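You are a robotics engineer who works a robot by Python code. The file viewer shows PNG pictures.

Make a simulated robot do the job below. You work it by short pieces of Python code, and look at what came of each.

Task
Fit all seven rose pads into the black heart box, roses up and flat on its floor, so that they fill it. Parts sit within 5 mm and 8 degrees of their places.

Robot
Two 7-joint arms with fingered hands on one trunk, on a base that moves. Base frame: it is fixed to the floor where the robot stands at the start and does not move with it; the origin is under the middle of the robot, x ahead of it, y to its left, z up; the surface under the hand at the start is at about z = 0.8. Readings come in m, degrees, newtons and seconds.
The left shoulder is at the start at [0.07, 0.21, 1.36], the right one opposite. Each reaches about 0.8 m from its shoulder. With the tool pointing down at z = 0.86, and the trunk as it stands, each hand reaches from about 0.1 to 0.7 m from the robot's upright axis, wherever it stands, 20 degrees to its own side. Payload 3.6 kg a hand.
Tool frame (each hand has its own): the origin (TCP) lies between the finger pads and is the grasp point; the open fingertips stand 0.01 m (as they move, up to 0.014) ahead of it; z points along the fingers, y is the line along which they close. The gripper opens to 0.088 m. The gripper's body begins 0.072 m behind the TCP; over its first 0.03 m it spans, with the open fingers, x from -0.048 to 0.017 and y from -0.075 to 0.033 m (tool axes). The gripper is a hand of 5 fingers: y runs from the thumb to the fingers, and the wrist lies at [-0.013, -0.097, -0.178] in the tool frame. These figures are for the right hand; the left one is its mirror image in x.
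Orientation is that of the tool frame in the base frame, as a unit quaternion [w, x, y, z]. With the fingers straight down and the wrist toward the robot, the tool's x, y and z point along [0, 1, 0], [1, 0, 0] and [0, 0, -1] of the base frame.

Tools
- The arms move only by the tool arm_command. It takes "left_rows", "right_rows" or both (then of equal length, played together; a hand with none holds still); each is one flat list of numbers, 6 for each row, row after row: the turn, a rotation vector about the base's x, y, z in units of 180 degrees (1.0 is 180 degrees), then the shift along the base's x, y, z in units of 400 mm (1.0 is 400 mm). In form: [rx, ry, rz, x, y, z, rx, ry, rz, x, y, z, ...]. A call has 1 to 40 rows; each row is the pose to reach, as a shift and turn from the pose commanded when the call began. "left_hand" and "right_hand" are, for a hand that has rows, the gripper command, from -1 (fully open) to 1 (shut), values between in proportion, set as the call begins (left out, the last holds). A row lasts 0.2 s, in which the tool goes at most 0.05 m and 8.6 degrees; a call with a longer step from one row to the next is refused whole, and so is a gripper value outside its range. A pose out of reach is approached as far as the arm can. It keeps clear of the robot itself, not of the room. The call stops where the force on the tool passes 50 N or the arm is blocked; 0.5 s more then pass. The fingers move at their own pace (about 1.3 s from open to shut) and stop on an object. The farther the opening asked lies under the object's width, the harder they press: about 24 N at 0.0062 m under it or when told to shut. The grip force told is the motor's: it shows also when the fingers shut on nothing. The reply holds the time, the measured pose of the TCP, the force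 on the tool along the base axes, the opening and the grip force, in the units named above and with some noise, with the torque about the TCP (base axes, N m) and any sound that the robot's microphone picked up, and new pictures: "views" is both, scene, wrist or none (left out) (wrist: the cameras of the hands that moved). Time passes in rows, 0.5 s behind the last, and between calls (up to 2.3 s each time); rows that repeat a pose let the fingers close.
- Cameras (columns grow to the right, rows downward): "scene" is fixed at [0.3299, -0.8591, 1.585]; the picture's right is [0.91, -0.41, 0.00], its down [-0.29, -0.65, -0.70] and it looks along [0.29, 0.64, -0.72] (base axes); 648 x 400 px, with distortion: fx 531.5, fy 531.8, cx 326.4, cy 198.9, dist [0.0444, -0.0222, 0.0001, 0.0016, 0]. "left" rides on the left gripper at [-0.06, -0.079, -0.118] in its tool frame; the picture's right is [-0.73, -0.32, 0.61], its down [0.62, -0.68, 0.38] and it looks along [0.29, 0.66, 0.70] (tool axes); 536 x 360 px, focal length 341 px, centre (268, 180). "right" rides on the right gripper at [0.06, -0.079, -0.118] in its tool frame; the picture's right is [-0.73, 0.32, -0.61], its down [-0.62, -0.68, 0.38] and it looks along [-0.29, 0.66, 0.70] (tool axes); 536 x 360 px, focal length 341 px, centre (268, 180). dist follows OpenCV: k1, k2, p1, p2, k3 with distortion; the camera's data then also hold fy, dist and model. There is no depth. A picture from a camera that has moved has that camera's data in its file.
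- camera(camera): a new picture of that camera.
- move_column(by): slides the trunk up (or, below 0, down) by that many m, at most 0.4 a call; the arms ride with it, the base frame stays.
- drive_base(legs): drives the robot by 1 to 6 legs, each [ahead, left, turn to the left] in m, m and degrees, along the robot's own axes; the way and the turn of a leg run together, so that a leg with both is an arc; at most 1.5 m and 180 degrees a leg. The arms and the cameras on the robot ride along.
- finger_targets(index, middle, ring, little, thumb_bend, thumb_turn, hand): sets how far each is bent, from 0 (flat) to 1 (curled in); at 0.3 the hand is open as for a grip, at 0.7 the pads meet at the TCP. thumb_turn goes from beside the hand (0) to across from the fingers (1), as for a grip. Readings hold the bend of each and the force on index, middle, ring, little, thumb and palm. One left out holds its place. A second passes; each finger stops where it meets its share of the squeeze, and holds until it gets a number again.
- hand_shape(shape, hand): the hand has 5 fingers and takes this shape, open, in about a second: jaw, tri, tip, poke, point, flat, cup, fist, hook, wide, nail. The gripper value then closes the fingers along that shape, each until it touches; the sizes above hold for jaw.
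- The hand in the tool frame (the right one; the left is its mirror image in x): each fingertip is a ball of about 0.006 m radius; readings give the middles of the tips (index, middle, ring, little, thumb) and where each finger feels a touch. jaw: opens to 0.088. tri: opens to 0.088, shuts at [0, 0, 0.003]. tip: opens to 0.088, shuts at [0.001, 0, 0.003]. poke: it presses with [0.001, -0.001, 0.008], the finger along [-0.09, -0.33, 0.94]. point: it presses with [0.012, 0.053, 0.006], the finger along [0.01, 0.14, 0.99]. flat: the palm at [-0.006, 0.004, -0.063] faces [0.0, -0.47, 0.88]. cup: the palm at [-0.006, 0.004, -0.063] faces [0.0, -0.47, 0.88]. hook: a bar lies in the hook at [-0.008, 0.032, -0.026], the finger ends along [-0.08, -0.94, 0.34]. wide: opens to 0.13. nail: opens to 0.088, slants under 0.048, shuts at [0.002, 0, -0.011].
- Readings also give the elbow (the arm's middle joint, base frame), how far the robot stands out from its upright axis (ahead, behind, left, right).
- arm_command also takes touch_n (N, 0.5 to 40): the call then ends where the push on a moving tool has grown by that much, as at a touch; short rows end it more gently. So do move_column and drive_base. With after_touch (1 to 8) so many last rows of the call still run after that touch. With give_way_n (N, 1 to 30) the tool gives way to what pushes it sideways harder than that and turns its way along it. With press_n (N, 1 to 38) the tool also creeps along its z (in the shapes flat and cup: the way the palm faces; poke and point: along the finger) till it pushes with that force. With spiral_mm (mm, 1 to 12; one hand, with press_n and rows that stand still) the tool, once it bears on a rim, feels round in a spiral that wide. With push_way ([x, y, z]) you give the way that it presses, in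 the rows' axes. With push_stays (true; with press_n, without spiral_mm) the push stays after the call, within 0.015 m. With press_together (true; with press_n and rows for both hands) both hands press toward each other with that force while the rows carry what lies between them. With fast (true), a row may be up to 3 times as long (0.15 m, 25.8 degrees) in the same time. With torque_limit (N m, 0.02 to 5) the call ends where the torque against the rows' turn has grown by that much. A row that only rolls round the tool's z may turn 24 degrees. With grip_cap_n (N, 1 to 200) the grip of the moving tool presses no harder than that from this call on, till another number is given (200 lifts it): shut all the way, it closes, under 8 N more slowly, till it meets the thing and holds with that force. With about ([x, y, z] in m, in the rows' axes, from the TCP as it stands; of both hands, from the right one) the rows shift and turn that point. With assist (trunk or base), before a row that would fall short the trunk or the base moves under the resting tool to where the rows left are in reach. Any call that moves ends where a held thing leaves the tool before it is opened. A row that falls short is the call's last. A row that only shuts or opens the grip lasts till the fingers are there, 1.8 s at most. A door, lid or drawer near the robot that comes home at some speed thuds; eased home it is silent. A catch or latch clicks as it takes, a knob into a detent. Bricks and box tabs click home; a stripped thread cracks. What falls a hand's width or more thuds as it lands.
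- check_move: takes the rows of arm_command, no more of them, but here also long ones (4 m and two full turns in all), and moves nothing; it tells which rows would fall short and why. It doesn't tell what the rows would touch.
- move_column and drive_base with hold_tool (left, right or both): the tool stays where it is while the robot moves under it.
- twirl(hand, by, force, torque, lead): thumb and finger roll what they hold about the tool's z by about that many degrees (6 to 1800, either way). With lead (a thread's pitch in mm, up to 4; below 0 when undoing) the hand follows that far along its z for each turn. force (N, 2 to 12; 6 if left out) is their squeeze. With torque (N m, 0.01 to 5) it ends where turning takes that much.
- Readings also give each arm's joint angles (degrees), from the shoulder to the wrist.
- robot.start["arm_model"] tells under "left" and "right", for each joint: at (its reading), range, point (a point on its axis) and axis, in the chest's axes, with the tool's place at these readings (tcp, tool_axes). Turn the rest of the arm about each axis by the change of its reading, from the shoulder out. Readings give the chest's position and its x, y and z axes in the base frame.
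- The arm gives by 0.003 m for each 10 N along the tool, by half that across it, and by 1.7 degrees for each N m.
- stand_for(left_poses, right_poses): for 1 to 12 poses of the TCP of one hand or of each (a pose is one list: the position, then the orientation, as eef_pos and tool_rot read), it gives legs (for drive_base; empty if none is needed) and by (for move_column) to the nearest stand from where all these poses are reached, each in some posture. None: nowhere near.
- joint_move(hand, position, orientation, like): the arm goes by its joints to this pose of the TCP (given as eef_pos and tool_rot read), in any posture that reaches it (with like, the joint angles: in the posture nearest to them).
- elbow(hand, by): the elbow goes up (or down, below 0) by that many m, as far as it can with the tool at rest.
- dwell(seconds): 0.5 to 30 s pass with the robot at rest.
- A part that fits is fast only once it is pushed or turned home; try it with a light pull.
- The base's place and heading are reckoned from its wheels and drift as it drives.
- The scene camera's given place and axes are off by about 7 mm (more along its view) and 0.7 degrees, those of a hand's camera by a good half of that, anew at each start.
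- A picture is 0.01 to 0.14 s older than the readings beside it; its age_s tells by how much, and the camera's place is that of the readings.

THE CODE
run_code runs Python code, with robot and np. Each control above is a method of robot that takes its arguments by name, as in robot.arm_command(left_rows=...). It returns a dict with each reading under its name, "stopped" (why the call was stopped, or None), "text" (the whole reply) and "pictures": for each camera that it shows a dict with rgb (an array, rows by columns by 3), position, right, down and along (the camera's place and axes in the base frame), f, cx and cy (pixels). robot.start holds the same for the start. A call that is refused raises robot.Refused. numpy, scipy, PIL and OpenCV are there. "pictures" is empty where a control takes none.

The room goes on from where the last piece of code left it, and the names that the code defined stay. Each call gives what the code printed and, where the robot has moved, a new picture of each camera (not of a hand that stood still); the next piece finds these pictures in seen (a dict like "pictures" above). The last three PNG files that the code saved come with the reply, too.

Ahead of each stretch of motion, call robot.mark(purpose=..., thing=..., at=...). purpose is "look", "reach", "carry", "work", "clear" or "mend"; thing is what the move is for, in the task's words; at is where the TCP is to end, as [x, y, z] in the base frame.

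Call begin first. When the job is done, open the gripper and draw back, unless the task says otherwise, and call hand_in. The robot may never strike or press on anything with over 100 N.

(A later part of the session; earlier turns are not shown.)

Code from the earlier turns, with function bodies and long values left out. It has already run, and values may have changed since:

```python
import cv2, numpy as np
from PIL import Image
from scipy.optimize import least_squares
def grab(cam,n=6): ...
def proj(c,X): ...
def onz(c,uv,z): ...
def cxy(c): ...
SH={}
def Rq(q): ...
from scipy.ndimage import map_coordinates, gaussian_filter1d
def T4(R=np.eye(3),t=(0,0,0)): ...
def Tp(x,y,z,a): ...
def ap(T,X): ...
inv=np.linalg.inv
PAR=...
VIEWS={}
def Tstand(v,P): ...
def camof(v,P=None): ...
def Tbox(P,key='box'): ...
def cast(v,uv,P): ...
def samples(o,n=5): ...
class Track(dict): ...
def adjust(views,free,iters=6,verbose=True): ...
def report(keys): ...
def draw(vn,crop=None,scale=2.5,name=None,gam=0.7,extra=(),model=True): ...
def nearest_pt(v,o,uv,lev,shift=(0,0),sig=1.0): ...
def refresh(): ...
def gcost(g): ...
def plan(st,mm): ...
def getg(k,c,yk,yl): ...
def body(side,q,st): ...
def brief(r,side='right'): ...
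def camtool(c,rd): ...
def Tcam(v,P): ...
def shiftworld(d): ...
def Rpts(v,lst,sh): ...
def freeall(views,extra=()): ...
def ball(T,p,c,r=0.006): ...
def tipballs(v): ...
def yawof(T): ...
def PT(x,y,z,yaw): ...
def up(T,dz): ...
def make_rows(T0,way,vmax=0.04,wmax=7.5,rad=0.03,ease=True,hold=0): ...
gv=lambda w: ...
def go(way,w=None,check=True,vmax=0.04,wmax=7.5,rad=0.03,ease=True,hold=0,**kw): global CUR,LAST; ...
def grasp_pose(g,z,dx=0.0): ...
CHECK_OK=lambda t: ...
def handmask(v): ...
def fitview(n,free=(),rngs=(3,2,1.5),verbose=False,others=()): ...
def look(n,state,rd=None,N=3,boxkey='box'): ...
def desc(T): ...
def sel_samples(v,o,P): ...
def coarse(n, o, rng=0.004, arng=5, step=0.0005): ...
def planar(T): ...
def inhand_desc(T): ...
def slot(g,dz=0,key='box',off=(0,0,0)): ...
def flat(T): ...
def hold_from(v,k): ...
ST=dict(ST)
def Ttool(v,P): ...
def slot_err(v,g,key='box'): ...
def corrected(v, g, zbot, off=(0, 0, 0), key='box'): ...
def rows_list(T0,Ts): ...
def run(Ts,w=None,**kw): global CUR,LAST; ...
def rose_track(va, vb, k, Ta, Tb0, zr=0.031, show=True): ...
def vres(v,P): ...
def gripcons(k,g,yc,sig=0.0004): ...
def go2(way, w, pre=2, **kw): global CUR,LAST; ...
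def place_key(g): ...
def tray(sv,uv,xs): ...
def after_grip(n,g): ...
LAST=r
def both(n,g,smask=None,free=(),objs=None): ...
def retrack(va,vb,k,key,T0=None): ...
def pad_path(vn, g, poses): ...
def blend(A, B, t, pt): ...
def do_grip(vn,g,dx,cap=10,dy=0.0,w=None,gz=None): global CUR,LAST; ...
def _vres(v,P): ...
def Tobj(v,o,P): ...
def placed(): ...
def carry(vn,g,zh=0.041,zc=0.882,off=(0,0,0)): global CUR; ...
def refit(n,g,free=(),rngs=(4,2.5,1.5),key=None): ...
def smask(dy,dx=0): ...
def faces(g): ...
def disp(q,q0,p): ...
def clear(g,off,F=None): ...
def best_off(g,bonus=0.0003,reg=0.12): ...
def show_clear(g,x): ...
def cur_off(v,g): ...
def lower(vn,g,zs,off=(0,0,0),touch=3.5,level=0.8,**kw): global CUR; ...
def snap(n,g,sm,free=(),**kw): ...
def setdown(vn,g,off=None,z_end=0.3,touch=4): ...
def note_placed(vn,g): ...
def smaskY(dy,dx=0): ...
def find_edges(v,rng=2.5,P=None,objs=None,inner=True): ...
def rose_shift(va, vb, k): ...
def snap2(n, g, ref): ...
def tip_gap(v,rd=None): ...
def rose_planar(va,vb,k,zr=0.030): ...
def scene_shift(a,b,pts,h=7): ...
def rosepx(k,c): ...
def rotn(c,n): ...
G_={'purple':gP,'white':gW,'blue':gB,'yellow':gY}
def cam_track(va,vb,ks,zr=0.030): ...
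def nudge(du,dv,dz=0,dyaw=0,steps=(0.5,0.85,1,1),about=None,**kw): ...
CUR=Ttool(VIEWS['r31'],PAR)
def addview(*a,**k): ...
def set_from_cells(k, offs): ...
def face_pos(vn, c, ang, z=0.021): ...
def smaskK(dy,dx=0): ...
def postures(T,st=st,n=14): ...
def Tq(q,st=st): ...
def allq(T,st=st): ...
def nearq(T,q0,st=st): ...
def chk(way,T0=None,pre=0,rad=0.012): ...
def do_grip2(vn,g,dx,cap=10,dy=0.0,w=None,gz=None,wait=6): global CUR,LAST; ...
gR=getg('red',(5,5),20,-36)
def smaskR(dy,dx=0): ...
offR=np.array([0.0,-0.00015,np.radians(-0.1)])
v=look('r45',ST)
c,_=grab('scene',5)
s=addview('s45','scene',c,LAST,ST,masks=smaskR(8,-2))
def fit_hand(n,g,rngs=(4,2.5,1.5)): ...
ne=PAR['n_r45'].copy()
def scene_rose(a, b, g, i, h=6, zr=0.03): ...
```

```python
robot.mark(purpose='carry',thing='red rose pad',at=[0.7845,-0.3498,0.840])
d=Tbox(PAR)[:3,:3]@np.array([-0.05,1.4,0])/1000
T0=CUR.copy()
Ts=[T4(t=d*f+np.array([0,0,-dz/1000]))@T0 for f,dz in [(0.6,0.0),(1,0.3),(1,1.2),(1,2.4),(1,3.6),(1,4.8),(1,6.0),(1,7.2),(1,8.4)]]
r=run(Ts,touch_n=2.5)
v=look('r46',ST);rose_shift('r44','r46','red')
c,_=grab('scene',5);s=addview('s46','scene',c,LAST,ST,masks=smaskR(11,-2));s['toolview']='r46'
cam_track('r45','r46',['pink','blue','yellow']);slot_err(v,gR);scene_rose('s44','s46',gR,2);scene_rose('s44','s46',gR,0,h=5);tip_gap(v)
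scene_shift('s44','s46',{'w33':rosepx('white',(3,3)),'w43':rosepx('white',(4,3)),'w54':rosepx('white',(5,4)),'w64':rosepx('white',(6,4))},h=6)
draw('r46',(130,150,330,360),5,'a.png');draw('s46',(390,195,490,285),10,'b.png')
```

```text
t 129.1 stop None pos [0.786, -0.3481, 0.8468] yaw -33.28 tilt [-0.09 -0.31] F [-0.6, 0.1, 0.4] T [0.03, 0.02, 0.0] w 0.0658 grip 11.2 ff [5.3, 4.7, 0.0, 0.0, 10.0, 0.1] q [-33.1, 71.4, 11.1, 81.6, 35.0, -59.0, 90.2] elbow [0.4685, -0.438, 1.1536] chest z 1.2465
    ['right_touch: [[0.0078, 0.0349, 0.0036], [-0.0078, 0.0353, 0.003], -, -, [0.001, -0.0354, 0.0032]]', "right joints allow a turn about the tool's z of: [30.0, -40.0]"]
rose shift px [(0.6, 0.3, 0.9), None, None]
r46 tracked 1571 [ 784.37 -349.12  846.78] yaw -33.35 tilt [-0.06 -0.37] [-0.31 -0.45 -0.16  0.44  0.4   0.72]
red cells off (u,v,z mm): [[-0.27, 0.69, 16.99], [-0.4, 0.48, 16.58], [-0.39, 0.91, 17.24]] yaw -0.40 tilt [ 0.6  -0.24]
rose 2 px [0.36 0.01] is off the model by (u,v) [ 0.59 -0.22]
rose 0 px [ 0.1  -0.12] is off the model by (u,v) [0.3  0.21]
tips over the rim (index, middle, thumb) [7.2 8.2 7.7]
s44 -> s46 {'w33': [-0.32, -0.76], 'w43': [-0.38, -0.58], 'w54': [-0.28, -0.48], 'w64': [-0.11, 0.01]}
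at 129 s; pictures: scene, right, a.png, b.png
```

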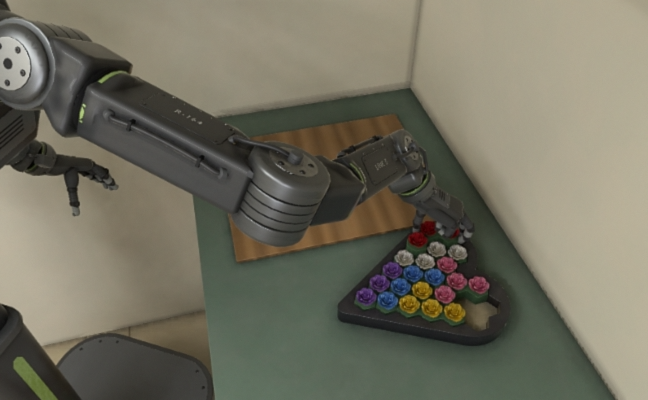

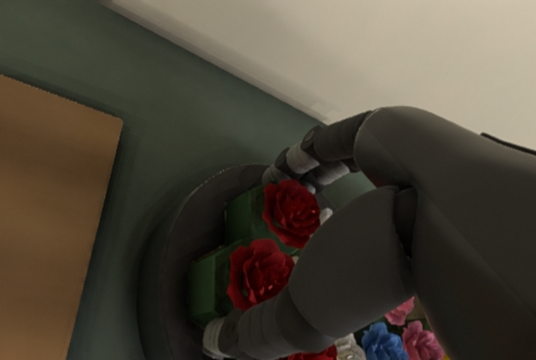

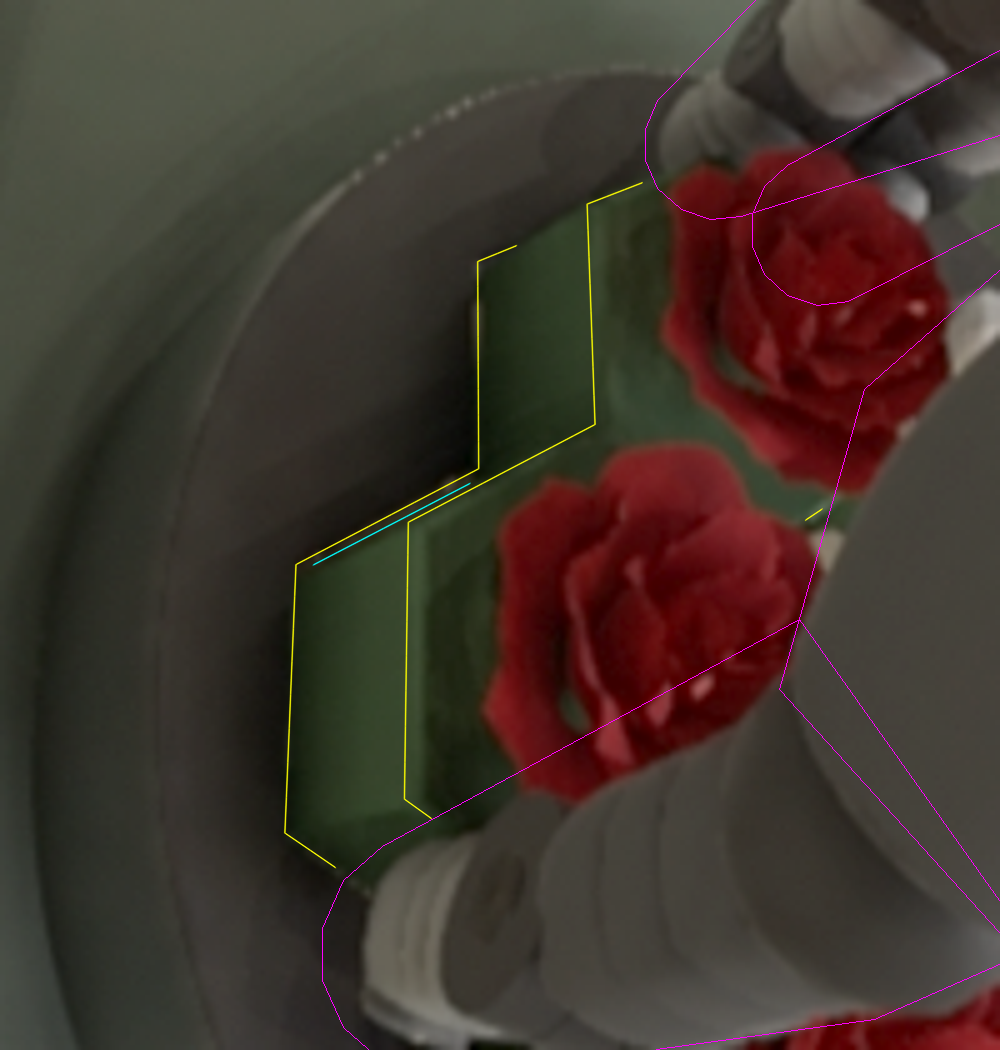

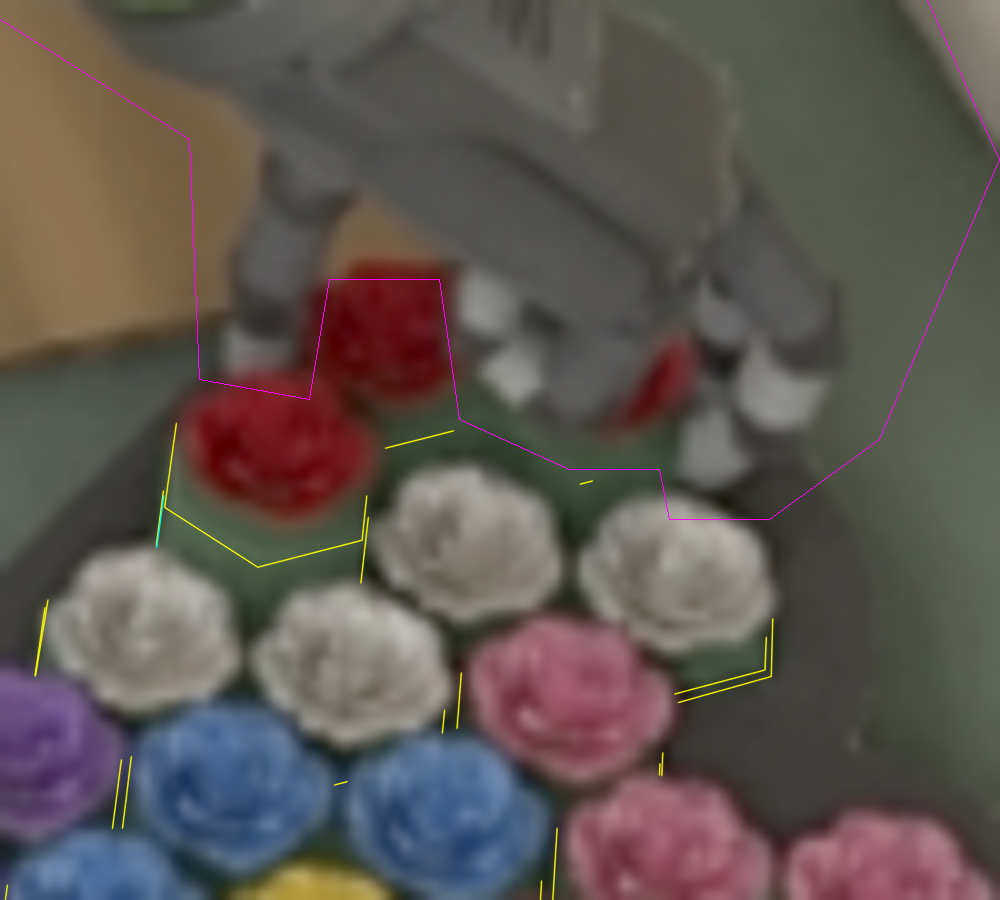

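```python
robot.mark(purpose='carry',thing='red rose pad',at=[0.7845,-0.3495,0.8405])
d=Tbox(PAR)[:3,:3]@np.array([0,-0.4,0])/1000
T0=CUR.copy()
Ts=[T4(t=d*f+np.array([0,0,-dz/1000]))@T0 for f,dz in [(0.5,1.4),(1,3.0),(1,4.6),(1,5.9),(1,5.9)]]
r=run(Ts,touch_n=3)
v=look('r47',ST);rose_shift('r44','r47','red')
c,_=grab('scene',5);s=addview('s47','scene',c,LAST,ST,masks=smaskR(13,-3));s['toolview']='r47'
cam_track('r46','r47',['pink','blue','yellow']);slot_err(v,gR);scene_rose('s44','s47',gR,2);tip_gap(v)
draw('s47',(390,195,490,285),10,'b.png')
refresh();gO=getg('orange',(5,0),80,24);G_['orange']=gO
TgO=grasp_pose(gO,0.828);ThO=grasp_pose(gO,0.868);TplO=slot(gO,0.010)@inv(Tp(*PAR['b_orange'][:2],PAR['zb'][0],PAR['b_orange'][2]))@TgO;print(desc(TgO),desc(TplO))
print(chk([up(CUR,0.043),up(ThO,0.014),ThO,TgO],pre=2))
rows=make_rows(CUR,[up(CUR,0.043),up(ThO,0.014),TgO,up(TgO,0.055),up(TplO,0.045),TplO],0.048,8.4,0.012,False,0);print(len(rows)//6)
if len(rows)>240:
    rows=np.array(rows).reshape(-1,6);rows=rows[np.linspace(0,len(rows)-1,40).round().astype(int)].ravel().tolist()
print(robot.check_move(right_rows=rows)['text'])
```

```text
t 130.3 stop None pos [0.7861, -0.3506, 0.8402] yaw -33.28 tilt [-0.09 -0.31] F [-0.1, -0.3, -0.2] T [0.01, 0.01, 0.01] w 0.0658 grip 11.2 ff [5.3, 4.8, 0.0, 0.0, 10.1, 0.0] q [-31.3, 70.8, 9.1, 80.6, 34.4, -58.4, 90.2] elbow [0.4705, -0.4381, 1.1501] chest z 1.2465
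    ['right_touch: [[0.0083, 0.0348, 0.0032], [-0.0069, 0.0344, 0.0028], -, -, [-0.001, -0.0365, 0.0029]]', "right joints allow a turn about the tool's z of: [30.0, -40.0]"]
rose shift px [(1.2, 0.8, 0.91), None, None]
r47 tracked 1368 [ 784.62 -349.    840.87] yaw -33.38 tilt [-0.09 -0.35] [-0.82 -0.04 -0.55 -0.04  0.02  0.11]
red cells off (u,v,z mm): [[-0.03, 0.85, 11.09], [-0.17, 0.61, 10.66], [-0.17, 1.08, 11.36]] yaw -0.44 tilt [ 0.64 -0.26]
rose 2 px [0.35 0.18] is off the model by (u,v) [ 0.41 -0.58]
tips over the rim (index, middle, thumb) [1.2 2.2 1.8]
[546.06   9.98 828.  ] yaw 81.72 tilt [0. 0.] [ 770.9  -510.62  839.93] yaw 25.44 tilt [0. 0.]
(23, 'every row is in reach')
29
every row is in reach
right fingertips at the last pose, as now bent (base frame): [[0.804, -0.488, 0.837], [0.81, -0.502, 0.837], [0.777, -0.532, 0.895], [0.78, -0.542, 0.899], [0.735, -0.529, 0.837]]
at 130 s; pictures: scene, right, b.png
```

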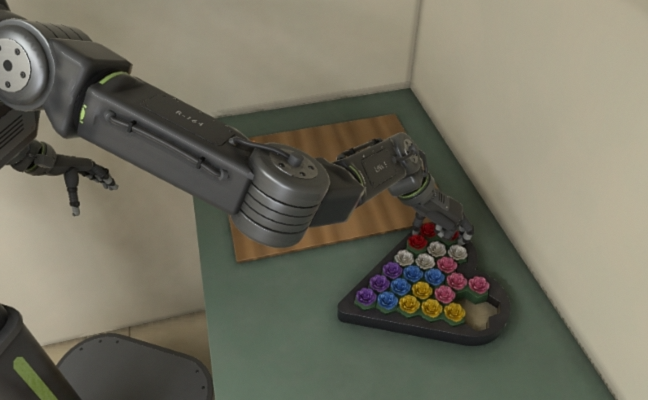

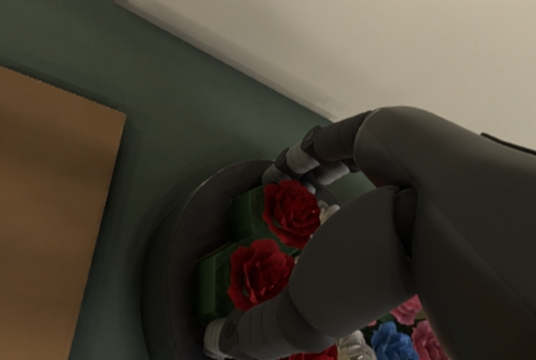

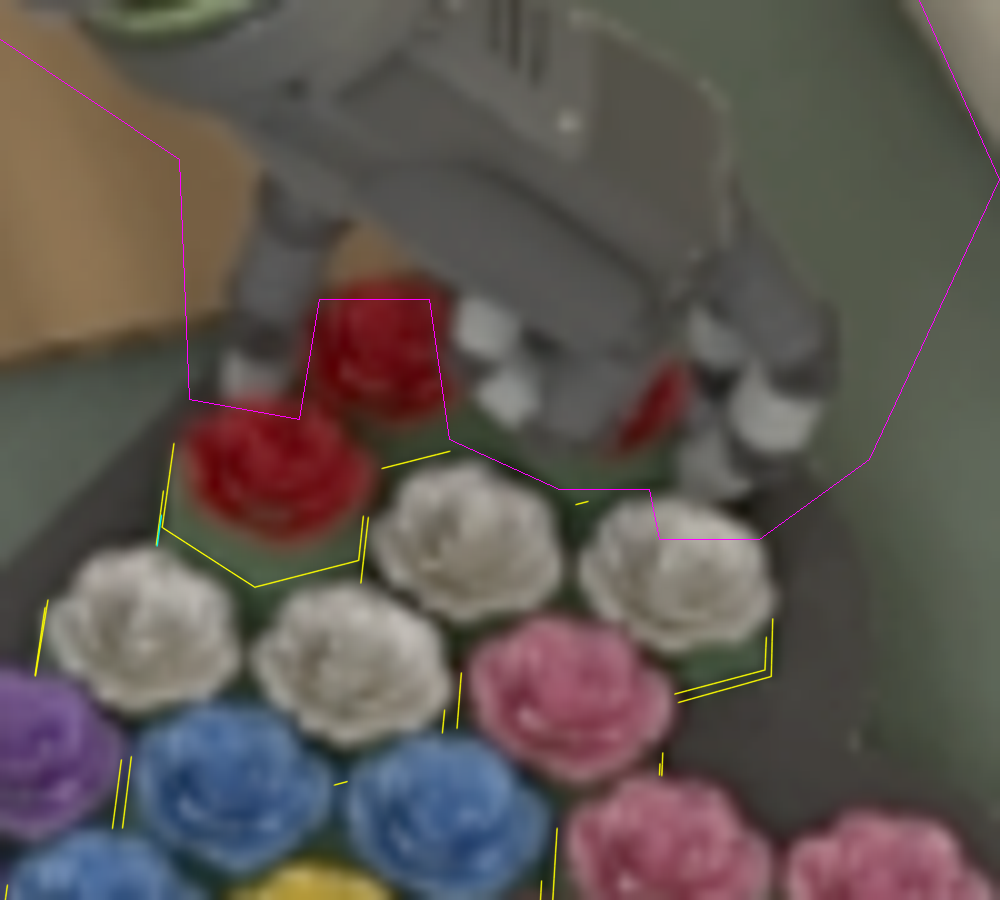

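```python
robot.mark(purpose='clear',thing='red rose pad',at=[float(x) for x in up(CUR,0.043)[:3,3]])
r=run([CUR]*2,right_hand=1.0,grip_cap_n=2.5)
r=go2([up(CUR,0.043)],0.081,rad=0.012,hold=0)
key=place_key(gR);ST['red']=key
v=look('r48',ST);fitview('r48',[key]);placed()
c,_=grab('scene',5);s=addview('s48','scene',c,LAST,ST,masks=smaskR(-3));s['toolview']='r48'
draw('r48',None,2,'a.png');draw('s48',(390,195,490,285),10,'b.png')
```

```text
t 131.2 stop None pos [0.7861, -0.3508, 0.84] yaw -33.28 tilt [-0.09 -0.31] F [0.0, 0.3, -0.2] T [-0.01, -0.01, 0.04] w 0.0667 grip 2.9 ff [2.0, 1.5, 0.1, 0.0, 3.6, 0.1] q [-31.3, 70.8, 9.1, 80.6, 34.4, -58.3, 90.2] elbow [0.4705, -0.4381, 1.1501] chest z 1.2466
    ['right_touch: [[0.0077, 0.035, 0.0031], [-0.0078, 0.0339, 0.0029], -, -, [0.0004, -0.0365, 0.0016]]', "right joints allow a turn about the tool's z of: [30.0, -40.0]"]
4 rows t 133.4 stop None pos [0.7854, -0.3498, 0.8838] yaw -33.28 tilt [-0.09 -0.31] F [0.0, 0.5, -0.2] T [-0.01, -0.03, -0.02] w 0.0812 grip 0.1 ff [0.1, 0.0, 0.0, 0.0, 0.0, 0.0] q [-42.3, 71.2, 25.1, 86.4, 37.0, -63.7, 86.7] elbow [0.4637, -0.4494, 1.1649] chest z 1.2465
    ["right joints allow a turn about the tool's z of: [30.0, -50.0]"]
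{'r48': (53, 0.2)}
pink [[-0.29, -0.96], [-0.25, -0.96], [-0.31, -0.99], [-0.31, -0.93]] yaw -0.06
purple [[-1.0, -0.17], [-1.02, -0.13], [-0.98, -0.2]] yaw 0.06
red [[0.73, -1.19], [0.77, -1.12], [0.77, -1.26]] yaw 0.12
yellow [[-0.64, -0.36], [-0.59, -0.29], [-0.68, -0.43], [-0.72, -0.36]] yaw 0.13
blue [[-0.09, 0.53], [-0.1, 0.82], [-0.18, 0.67], [-0.01, 0.38]] yaw 0.27
white [[-0.62, 0.47], [-0.37, 0.89], [-0.38, 0.05], [-0.62, -0.37]] yaw -0.77
at 133 s; pictures: scene, right, a.png, b.png
```

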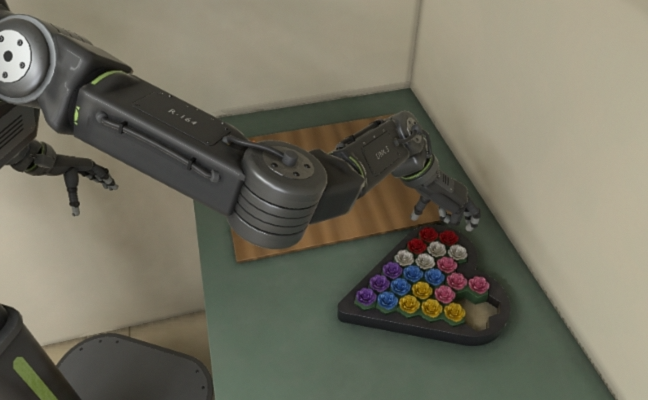

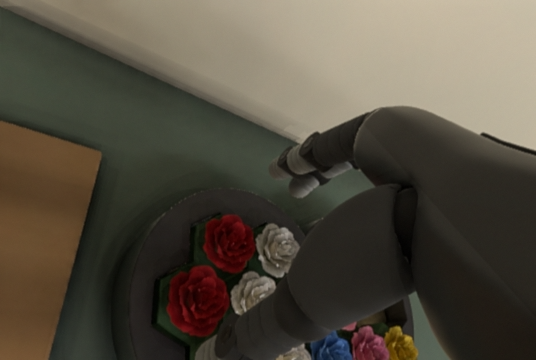

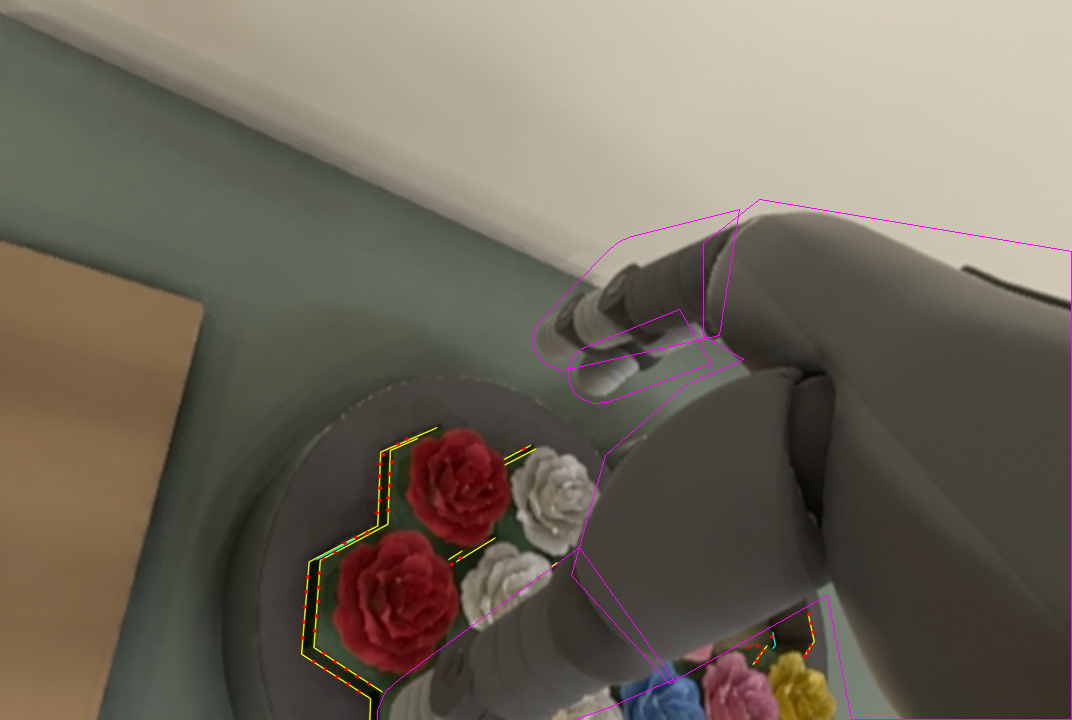

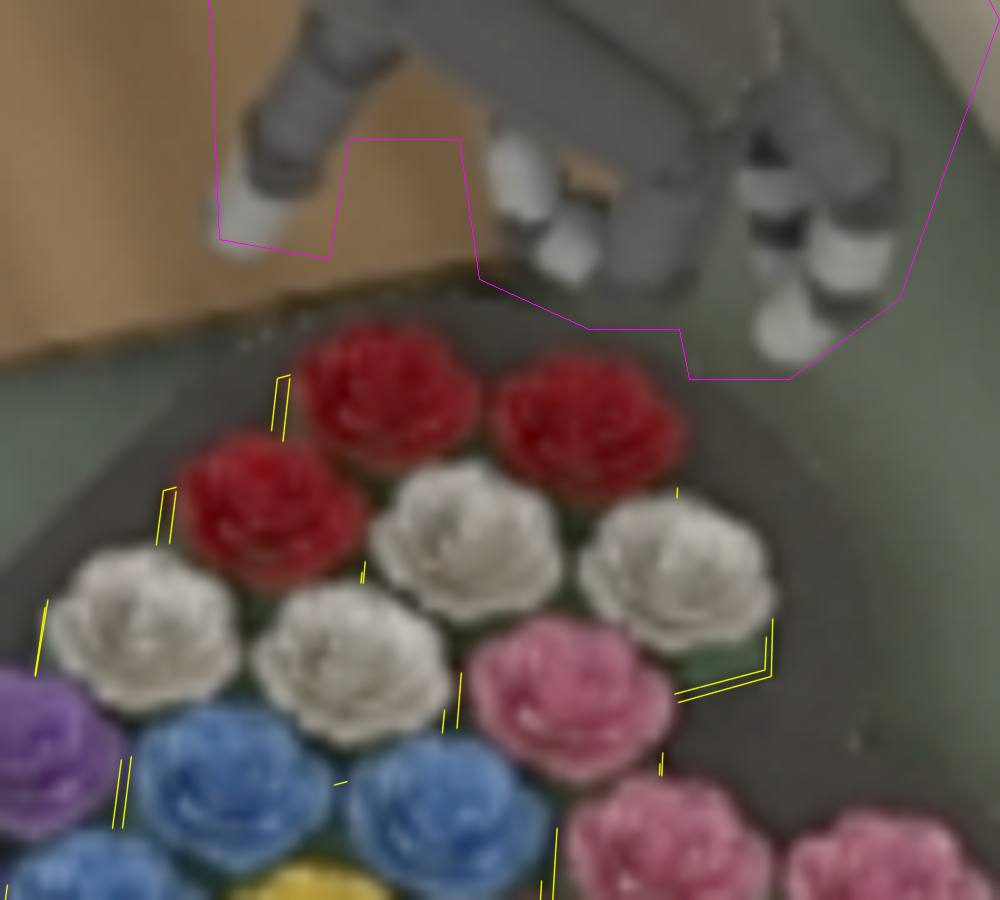

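```python
robot.mark(purpose='reach',thing='orange rose pad',at=[float(x) for x in TgO[:3,3]])
ThO=grasp_pose(gO,0.866)@T4(t=(0,0.0012,0))
r=go([up(ThO,0.014),ThO],w=0.087,rad=0.02,hold=1)
if r:
    print(r['right_fingertips'])
    v=look('r49',ST);PAR['b_orange']=planar(Tobj(v,'orange',PAR)@coarse('r49','orange',0.008,6));fitview('r49',['b_orange']);report(['b_orange','n_r49']);print(desc(Ttool(v,PAR)),'cmd',desc(CUR))
    c,_=grab('scene',6);s=addview('s49','scene',c,LAST,ST,masks=[]);s['toolview']='r49'
    draw('r49',None,2,'a.png');draw('s49',(330,210,530,350),5,'b.png')
```

```text
19 rows t 137.6 stop None pos [0.5466, 0.012, 0.8657] yaw 81.62 tilt [ 0.2  -0.36] F [-0.2, 0.0, -0.1] T [0.03, -0.01, -0.01] w 0.0858 grip 0.0 ff [0.1, 0.1, 0.0, 0.0, 0.0, 0.1] q [7.6, 63.7, -31.7, 114.6, 52.6, -45.4, 5.9] elbow [0.4998, -0.37, 1.0999] chest z 1.2475
    ["right joints allow a turn about the tool's z of: [50.0, -190.0]"]
[[0.0072, 0.0497, 0.0024], [-0.007, 0.0499, 0.0037], [-0.0208, -0.0061, -0.0464], [-0.0294, -0.006, -0.0525], [-0.0006, -0.0502, 0.0013]]
coarse orange 31 0.058 [-0.5  1.5] 0.3
{'r49': (50, 0.2)}
b_orange [ 514.94   15.96 -146.22] +- [0.72 0.72 4.43]
n_r49 [-0.   -0.   -0.52  0.12  0.13 -0.  ] +- [0.7  0.7  0.45 1.48 1.49 1.5 ]
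[546.82  13.58 866.02] yaw 81.42 tilt [ 0.17 -0.18] cmd [546.23  11.16 866.  ] yaw 81.72 tilt [0. 0.]
at 138 s; pictures: scene, right, a.png, b.png
```

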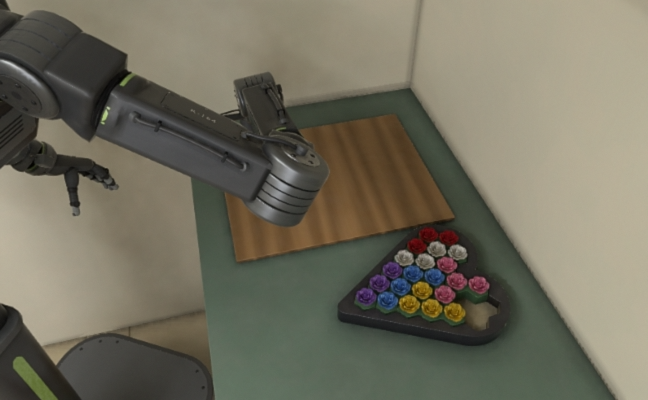

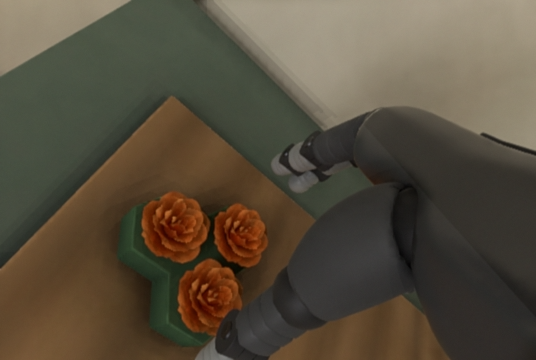

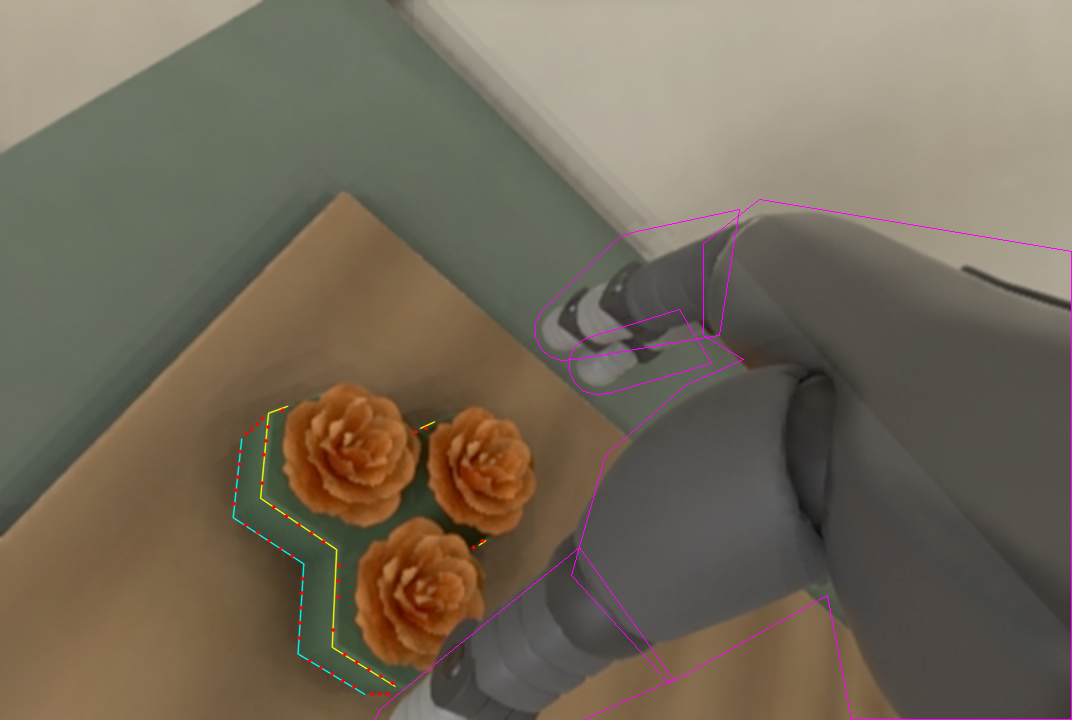

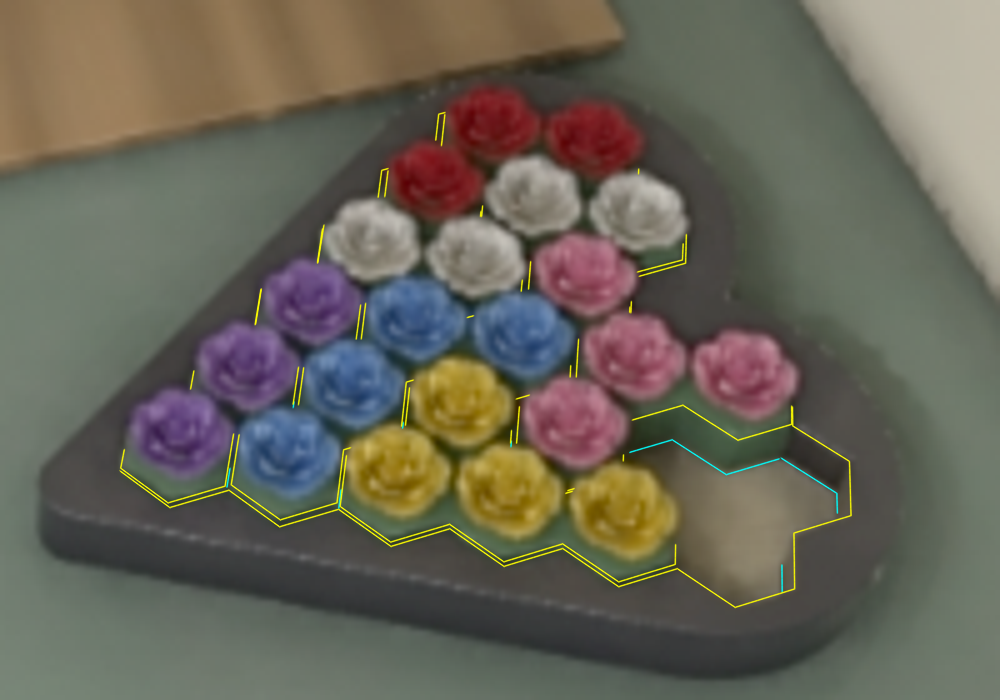

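```python
import re,ast
def cmd_err(n=10):
    rd=LAST;T=T4(Rq(rd['right_tool_rot']) if not hasattr(Rq(rd['right_tool_rot']),'as_matrix') else Rq(rd['right_tool_rot']).as_matrix(),np.array(rd['right_eef_pos']));tips=ap(T,np.array(rd['right_fingertips']));o=[]
    for i in range(n):
        d=(i+0.5)/n*0.001;t=robot.check_move(right_rows=[0,0,0]+[d/0.4]*3)['text'];X=np.array(ast.literal_eval(re.search(r'\(base frame\): (\[\[.*\]\])',t).group(1)));o.append((tips-(X-d)).mean(0))
    e=np.mean(o,0)*1000;print('real - commanded (mm)',e.round(2),'spread',(np.std(o,0)*1000).round(2));return e/1000
e=cmd_err()
refresh();gO=getg('orange',(5,0),80,24);G_['orange']=gO;print(gO['pk'],gO['yk'])
TgO=grasp_pose(gO,0.828);TplO=slot(gO,0.010)@inv(Tp(*PAR['b_orange'][:2],PAR['zb'][0],PAR['b_orange'][2]))@TgO
print(chk([TgO,up(TgO,0.055),up(TplO,0.045),TplO]))
postures(TplO,n=6)
```

```text
real - commanded (mm) [-0.51  1.98 -0.46] spread [0.14 0.09 0.16]
[0.5458 0.0114] 81.6223114670691
(21, 'every row is in reach')
[ 770.9  -510.62  839.93] yaw 25.44 tilt [0. 0.] d 0.5848
   (1.192, [41.0, 84.0, -136.0, 38.0, -121.0, -44.0, -103.0], 11)
   (1.161, [-46.0, 71.0, 12.0, 38.0, 154.0, -38.0, -73.0], 10)
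   (1.118, [-33.0, 60.0, 39.0, 38.0, 107.0, -48.0, -61.0], 33)
   (1.081, [-16.0, 52.0, 62.0, 38.0, 69.0, -61.0, -62.0], 20)
   (1.066, [3.0, 49.0, 86.0, 38.0, 35.0, -71.0, -70.0], 10)
   (1.08, [21.0, 50.0, 110.0, 38.0, 1.0, -75.0, -83.0], 6)
   (1.117, [39.0, 57.0, 134.0, 38.0, -34.0, -72.0, -96.0], 9)
   (1.192, [41.0, 84.0, -136.0, 38.0, 59.0, 44.0, 77.0], 11)
   (1.181, [-46.0, 79.0, -11.0, 38.0, 8.0, 37.0, 93.0], 20)
   (1.146, [-42.0, 67.0, 23.0, 38.0, -45.0, 41.0, 113.0], 24)
   (1.103, [-27.0, 56.0, 48.0, 38.0, -88.0, 53.0, 120.0], 28)
   (1.072, [-9.0, 50.0, 71.0, 38.0, -124.0, 65.0, 116.0], 16)
   (1.068, [10.0, 49.0, 95.0, 38.0, -158.0, 74.0, 105.0], 6)
   (1.128, [43.0, 59.0, 140.0, 38.0, 138.0, 70.0, 81.0], 7)
   (1.19, [158.0, 96.0, 126.0, 38.0, -145.0, -39.0, -97.0], 12)
   (1.124, [145.0, 119.0, -145.0, 38.0, 112.0, -47.0, -62.0], 2)
   (1.113, [149.0, 121.0, -138.0, 38.0, 102.0, -50.0, -61.0], 9)
   (1.103, [153.0, 124.0, -132.0, 38.0, 92.0, -53.0, -60.0], 15)
   (1.093, [157.0, 126.0, -126.0, 38.0, 83.0, -56.0, -60.0], 13)
   (1.084, [162.0, 127.0, -121.0, 38.0, 74.0, -60.0, -61.0], 8)
   (1.077, [166.0, 129.0, -115.0, 38.0, 65.0, -63.0, -62.0], 4)
   (1.19, [158.0, 96.0, 126.0, 38.0, 35.0, 39.0, 83.0], 12)
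   (1.124, [145.0, 119.0, -145.0, 38.0, -68.0, 47.0, 118.0], 2)
   (1.113, [149.0, 121.0, -138.0, 38.0, -78.0, 50.0, 119.0], 9)
   (1.103, [153.0, 124.0, -132.0, 38.0, -88.0, 53.0, 120.0], 15)
   (1.093, [157.0, 126.0, -126.0, 38.0, -97.0, 56.0, 120.0], 13)
   (1.084, [162.0, 127.0, -121.0, 38.0, -106.0, 60.0, 119.0], 8)
   (1.077, [166.0, 129.0, -115.0, 38.0, -115.0, 63.0, 118.0], 4)
at 138 s; pictures: scene
```

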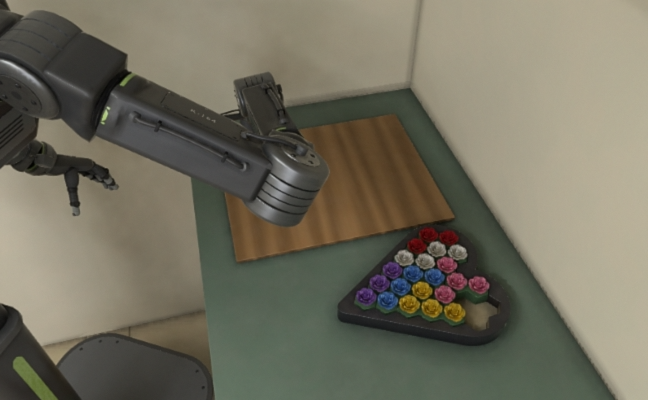

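```python
CUR=T4(t=-0.7*e)@Ttool(VIEWS['r49'],PAR);Tg=grasp_pose(gO,PAR['zb'][0]+0.0187,0.0003)@T4(t=(0,0.0012,0));print('from',desc(CUR),'to',desc(Tg))
robot.mark(purpose='reach',thing='orange rose pad',at=[float(x) for x in Tg[:3,3]])
Tm=Tg.copy();Tm[2,3]=CUR[2,3]-0.010
r=go([Tm,Tg],vmax=0.012,rad=0.004)
v=look('r50',ST);fitview('r50',['b_orange']);H=inv(Ttool(v,PAR))@Tobj(v,'orange',PAR);gp=ap(H,np.r_[gO['loc'],0.0])[0]*1000;print(desc(Ttool(v,PAR)),inhand_desc(H),'grip point',gp.round(2))
if r and not r['stopped'] and abs(gp[0])<1.8 and 17<gp[2]<19.9:
    r=run([CUR]*5,right_hand=1.0,grip_cap_n=11);print(r['right_fingertips'])
    v=after_grip('r51',gO);draw('r51',None,2,'a.png')
```

```text
from [547.17  12.19 866.34] yaw 81.42 tilt [ 0.17 -0.18] to [545.66  12.64 827.89] yaw 81.62 tilt [0. 0.]
5 rows t 138.9 stop None pos [0.5458, 0.0117, 0.8287] yaw 81.51 tilt [-0.24 -0.1 ] F [1.2, -0.8, 0.1] T [0.0, -0.02, 0.01] w 0.0858 grip 0.1 ff [0.1, 0.1, 0.0, 0.0, 0.4, 0.1] q [6.5, 60.0, -33.9, 109.1, 51.1, -41.5, 2.8] elbow [0.4882, -0.3637, 1.0859] chest z 1.2475
    ['right_touch: [-, -, -, -, [0.0021, -0.0356, -0.0113]]', "right joints allow a turn about the tool's z of: [60.0, -190.0]"]
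{'r50': (37, 0.14)}
[545.36  12.   828.23] yaw 81.44 tilt [-0.37 -0.08] pad in tool: [30.44 -2.73 19.23] yaw 179.89 tilt [ 0.35 -0.14] grip point [-0.74 -2.66 19.04]
t 141.3 stop None pos [0.5459, 0.0119, 0.8288] yaw 81.51 tilt [-0.23  0.02] F [0.0, 0.3, 0.7] T [0.02, 0.01, -0.01] w 0.0677 grip 10.9 ff [6.0, 5.5, 0.0, 0.0, 11.3, 0.0] q [6.5, 60.0, -33.9, 109.1, 51.0, -41.4, 2.8] elbow [0.4882, -0.3637, 1.0859] chest z 1.2475
    ['right_touch: [[0.0069, 0.0307, 0.0034], [-0.0073, 0.0308, 0.0028], -, -, [0.0003, -0.0386, -0.0099]]', "right joints allow a turn about the tool's z of: [60.0, -190.0]"]
[[0.0066, 0.035, 0.0031], [-0.0069, 0.0343, 0.0027], [-0.0217, -0.0059, -0.0525], [-0.031, -0.006, -0.058], [-0.0002, -0.044, 0.0022]]
coarse orange 24 0.059 [-0.  -1.5] -0.5
{'r51': (35, 0.1)}
[545.52  12.23 828.47] yaw 81.42 tilt [-0.3  -0.01]
b_orange [ 514.73   13.8  -147.43] +- [0.71 0.73 4.23]
b2_orange [ 514.47   12.33 -148.2 ] +- [0.72 0.74 4.83]
n_r51 [ 0.   -0.   -0.55  0.13  0.1   0.  ] +- [0.7  0.7  0.49 1.49 1.49 1.5 ]
pad in tool: [30.62 -4.51 19.44] yaw 179.91 tilt [ 0.3  -0.05] grip point [[-0.56 -4.47 19.28]]
at 141 s; pictures: scene, right, a.png
```

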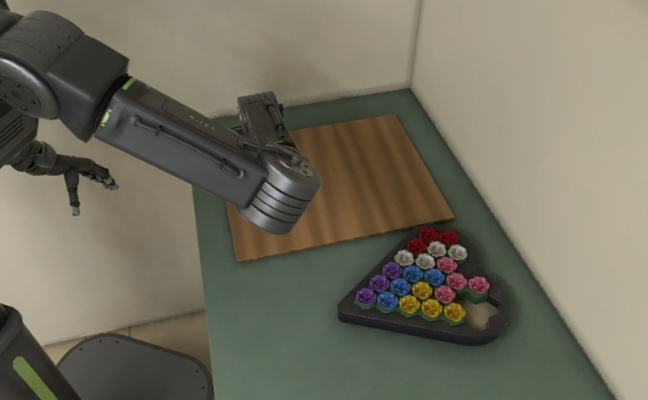

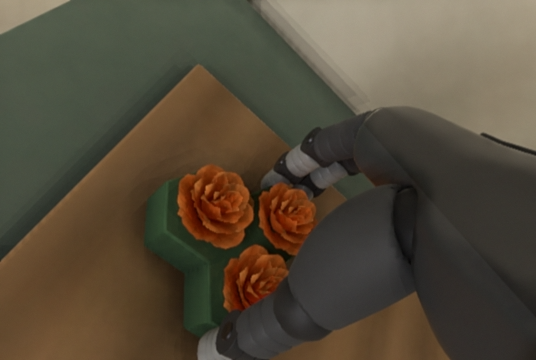

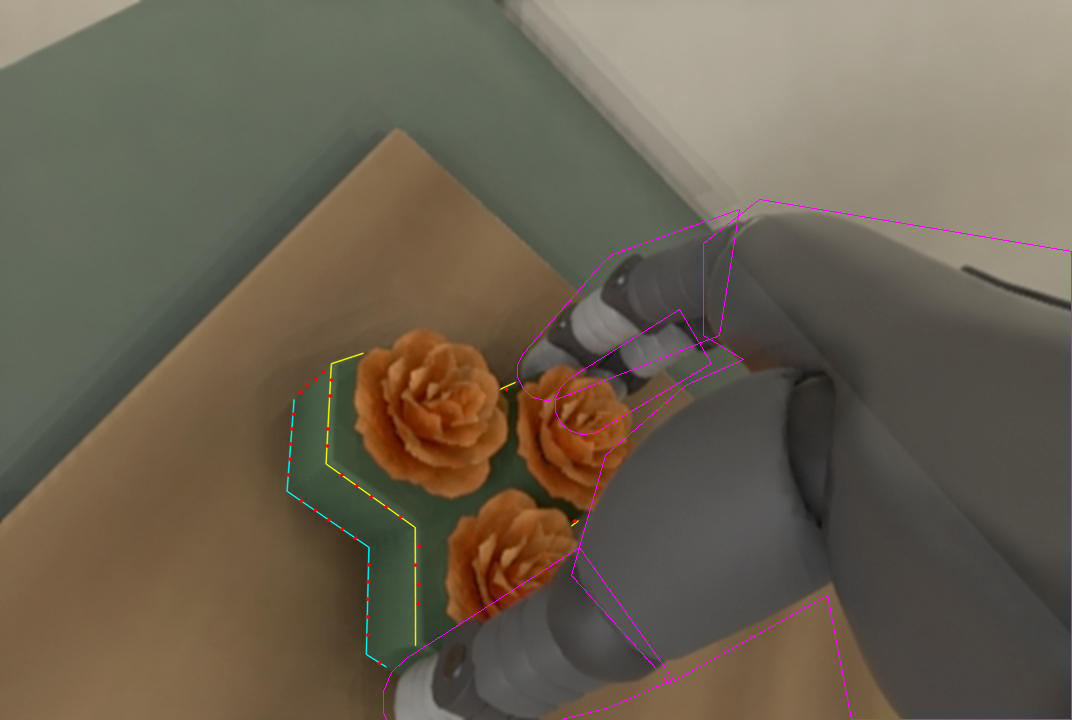

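```python
offO=best_off(gO)
r=carry('r51',gO,0.043,0.884,off=offO)
if r:
    v=look('r52',ST);rose_shift('r51','r52','orange');e=cmd_err()
    c,_=grab('scene',5);Image.fromarray(np.clip(c['rgb'],0,255).astype(np.uint8)).crop((380,180,580,360)).resize((1000,900),Image.BICUBIC).save('b.png');draw('r52',None,2,'a.png')
```

```text
off [-0.11 -0.1 ] -0.01 tightest [(((6, 1), 'pink', 90), 0.44), (((5, 1), 'pink', 90), 0.46), (((5, 1), 'pink', 30), 0.71), (((5, 0), 'rim', -150), 0.78), (((6, 1), 'rim', -90), 0.83)]
hover [ 774.63 -508.38  873.39] yaw 25.34 tilt [0. 0.]
19 rows t 145.5 stop None pos [0.7742, -0.51, 0.8739] yaw 25.73 tilt [0. 0.] F [-0.4, -0.1, 0.6] T [-0.01, 0.01, 0.02] w 0.0672 grip 10.6 ff [5.5, 5.0, 0.1, 0.1, 10.7, 0.0] q [32.3, 92.2, -113.4, 44.8, 41.7, 39.8, 80.8] elbow [0.4949, -0.4267, 1.2303] chest z 1.2469
    ['right_touch: [[0.0076, 0.0312, 0.0031], [-0.0068, 0.031, 0.003], -, -, [0.0, -0.039, -0.0084]]', "right joints allow a turn about the tool's z of: [130.0, -10.0]"]
[[0.0066, 0.034, 0.0029], [-0.0074, 0.0337, 0.0041], [-0.021, -0.0032, -0.0548], [-0.0312, -0.0041, -0.0597], [0.0005, -0.045, 0.0028]]
rose shift px [(-1.0, 2.8, 0.91), None, (0.2, 1.7, 0.9)]
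real - commanded (mm) [-0.39 -0.1   1.1 ] spread [0.2  0.11 0.18]
at 145 s; pictures: scene, right, b.png, a.png
```

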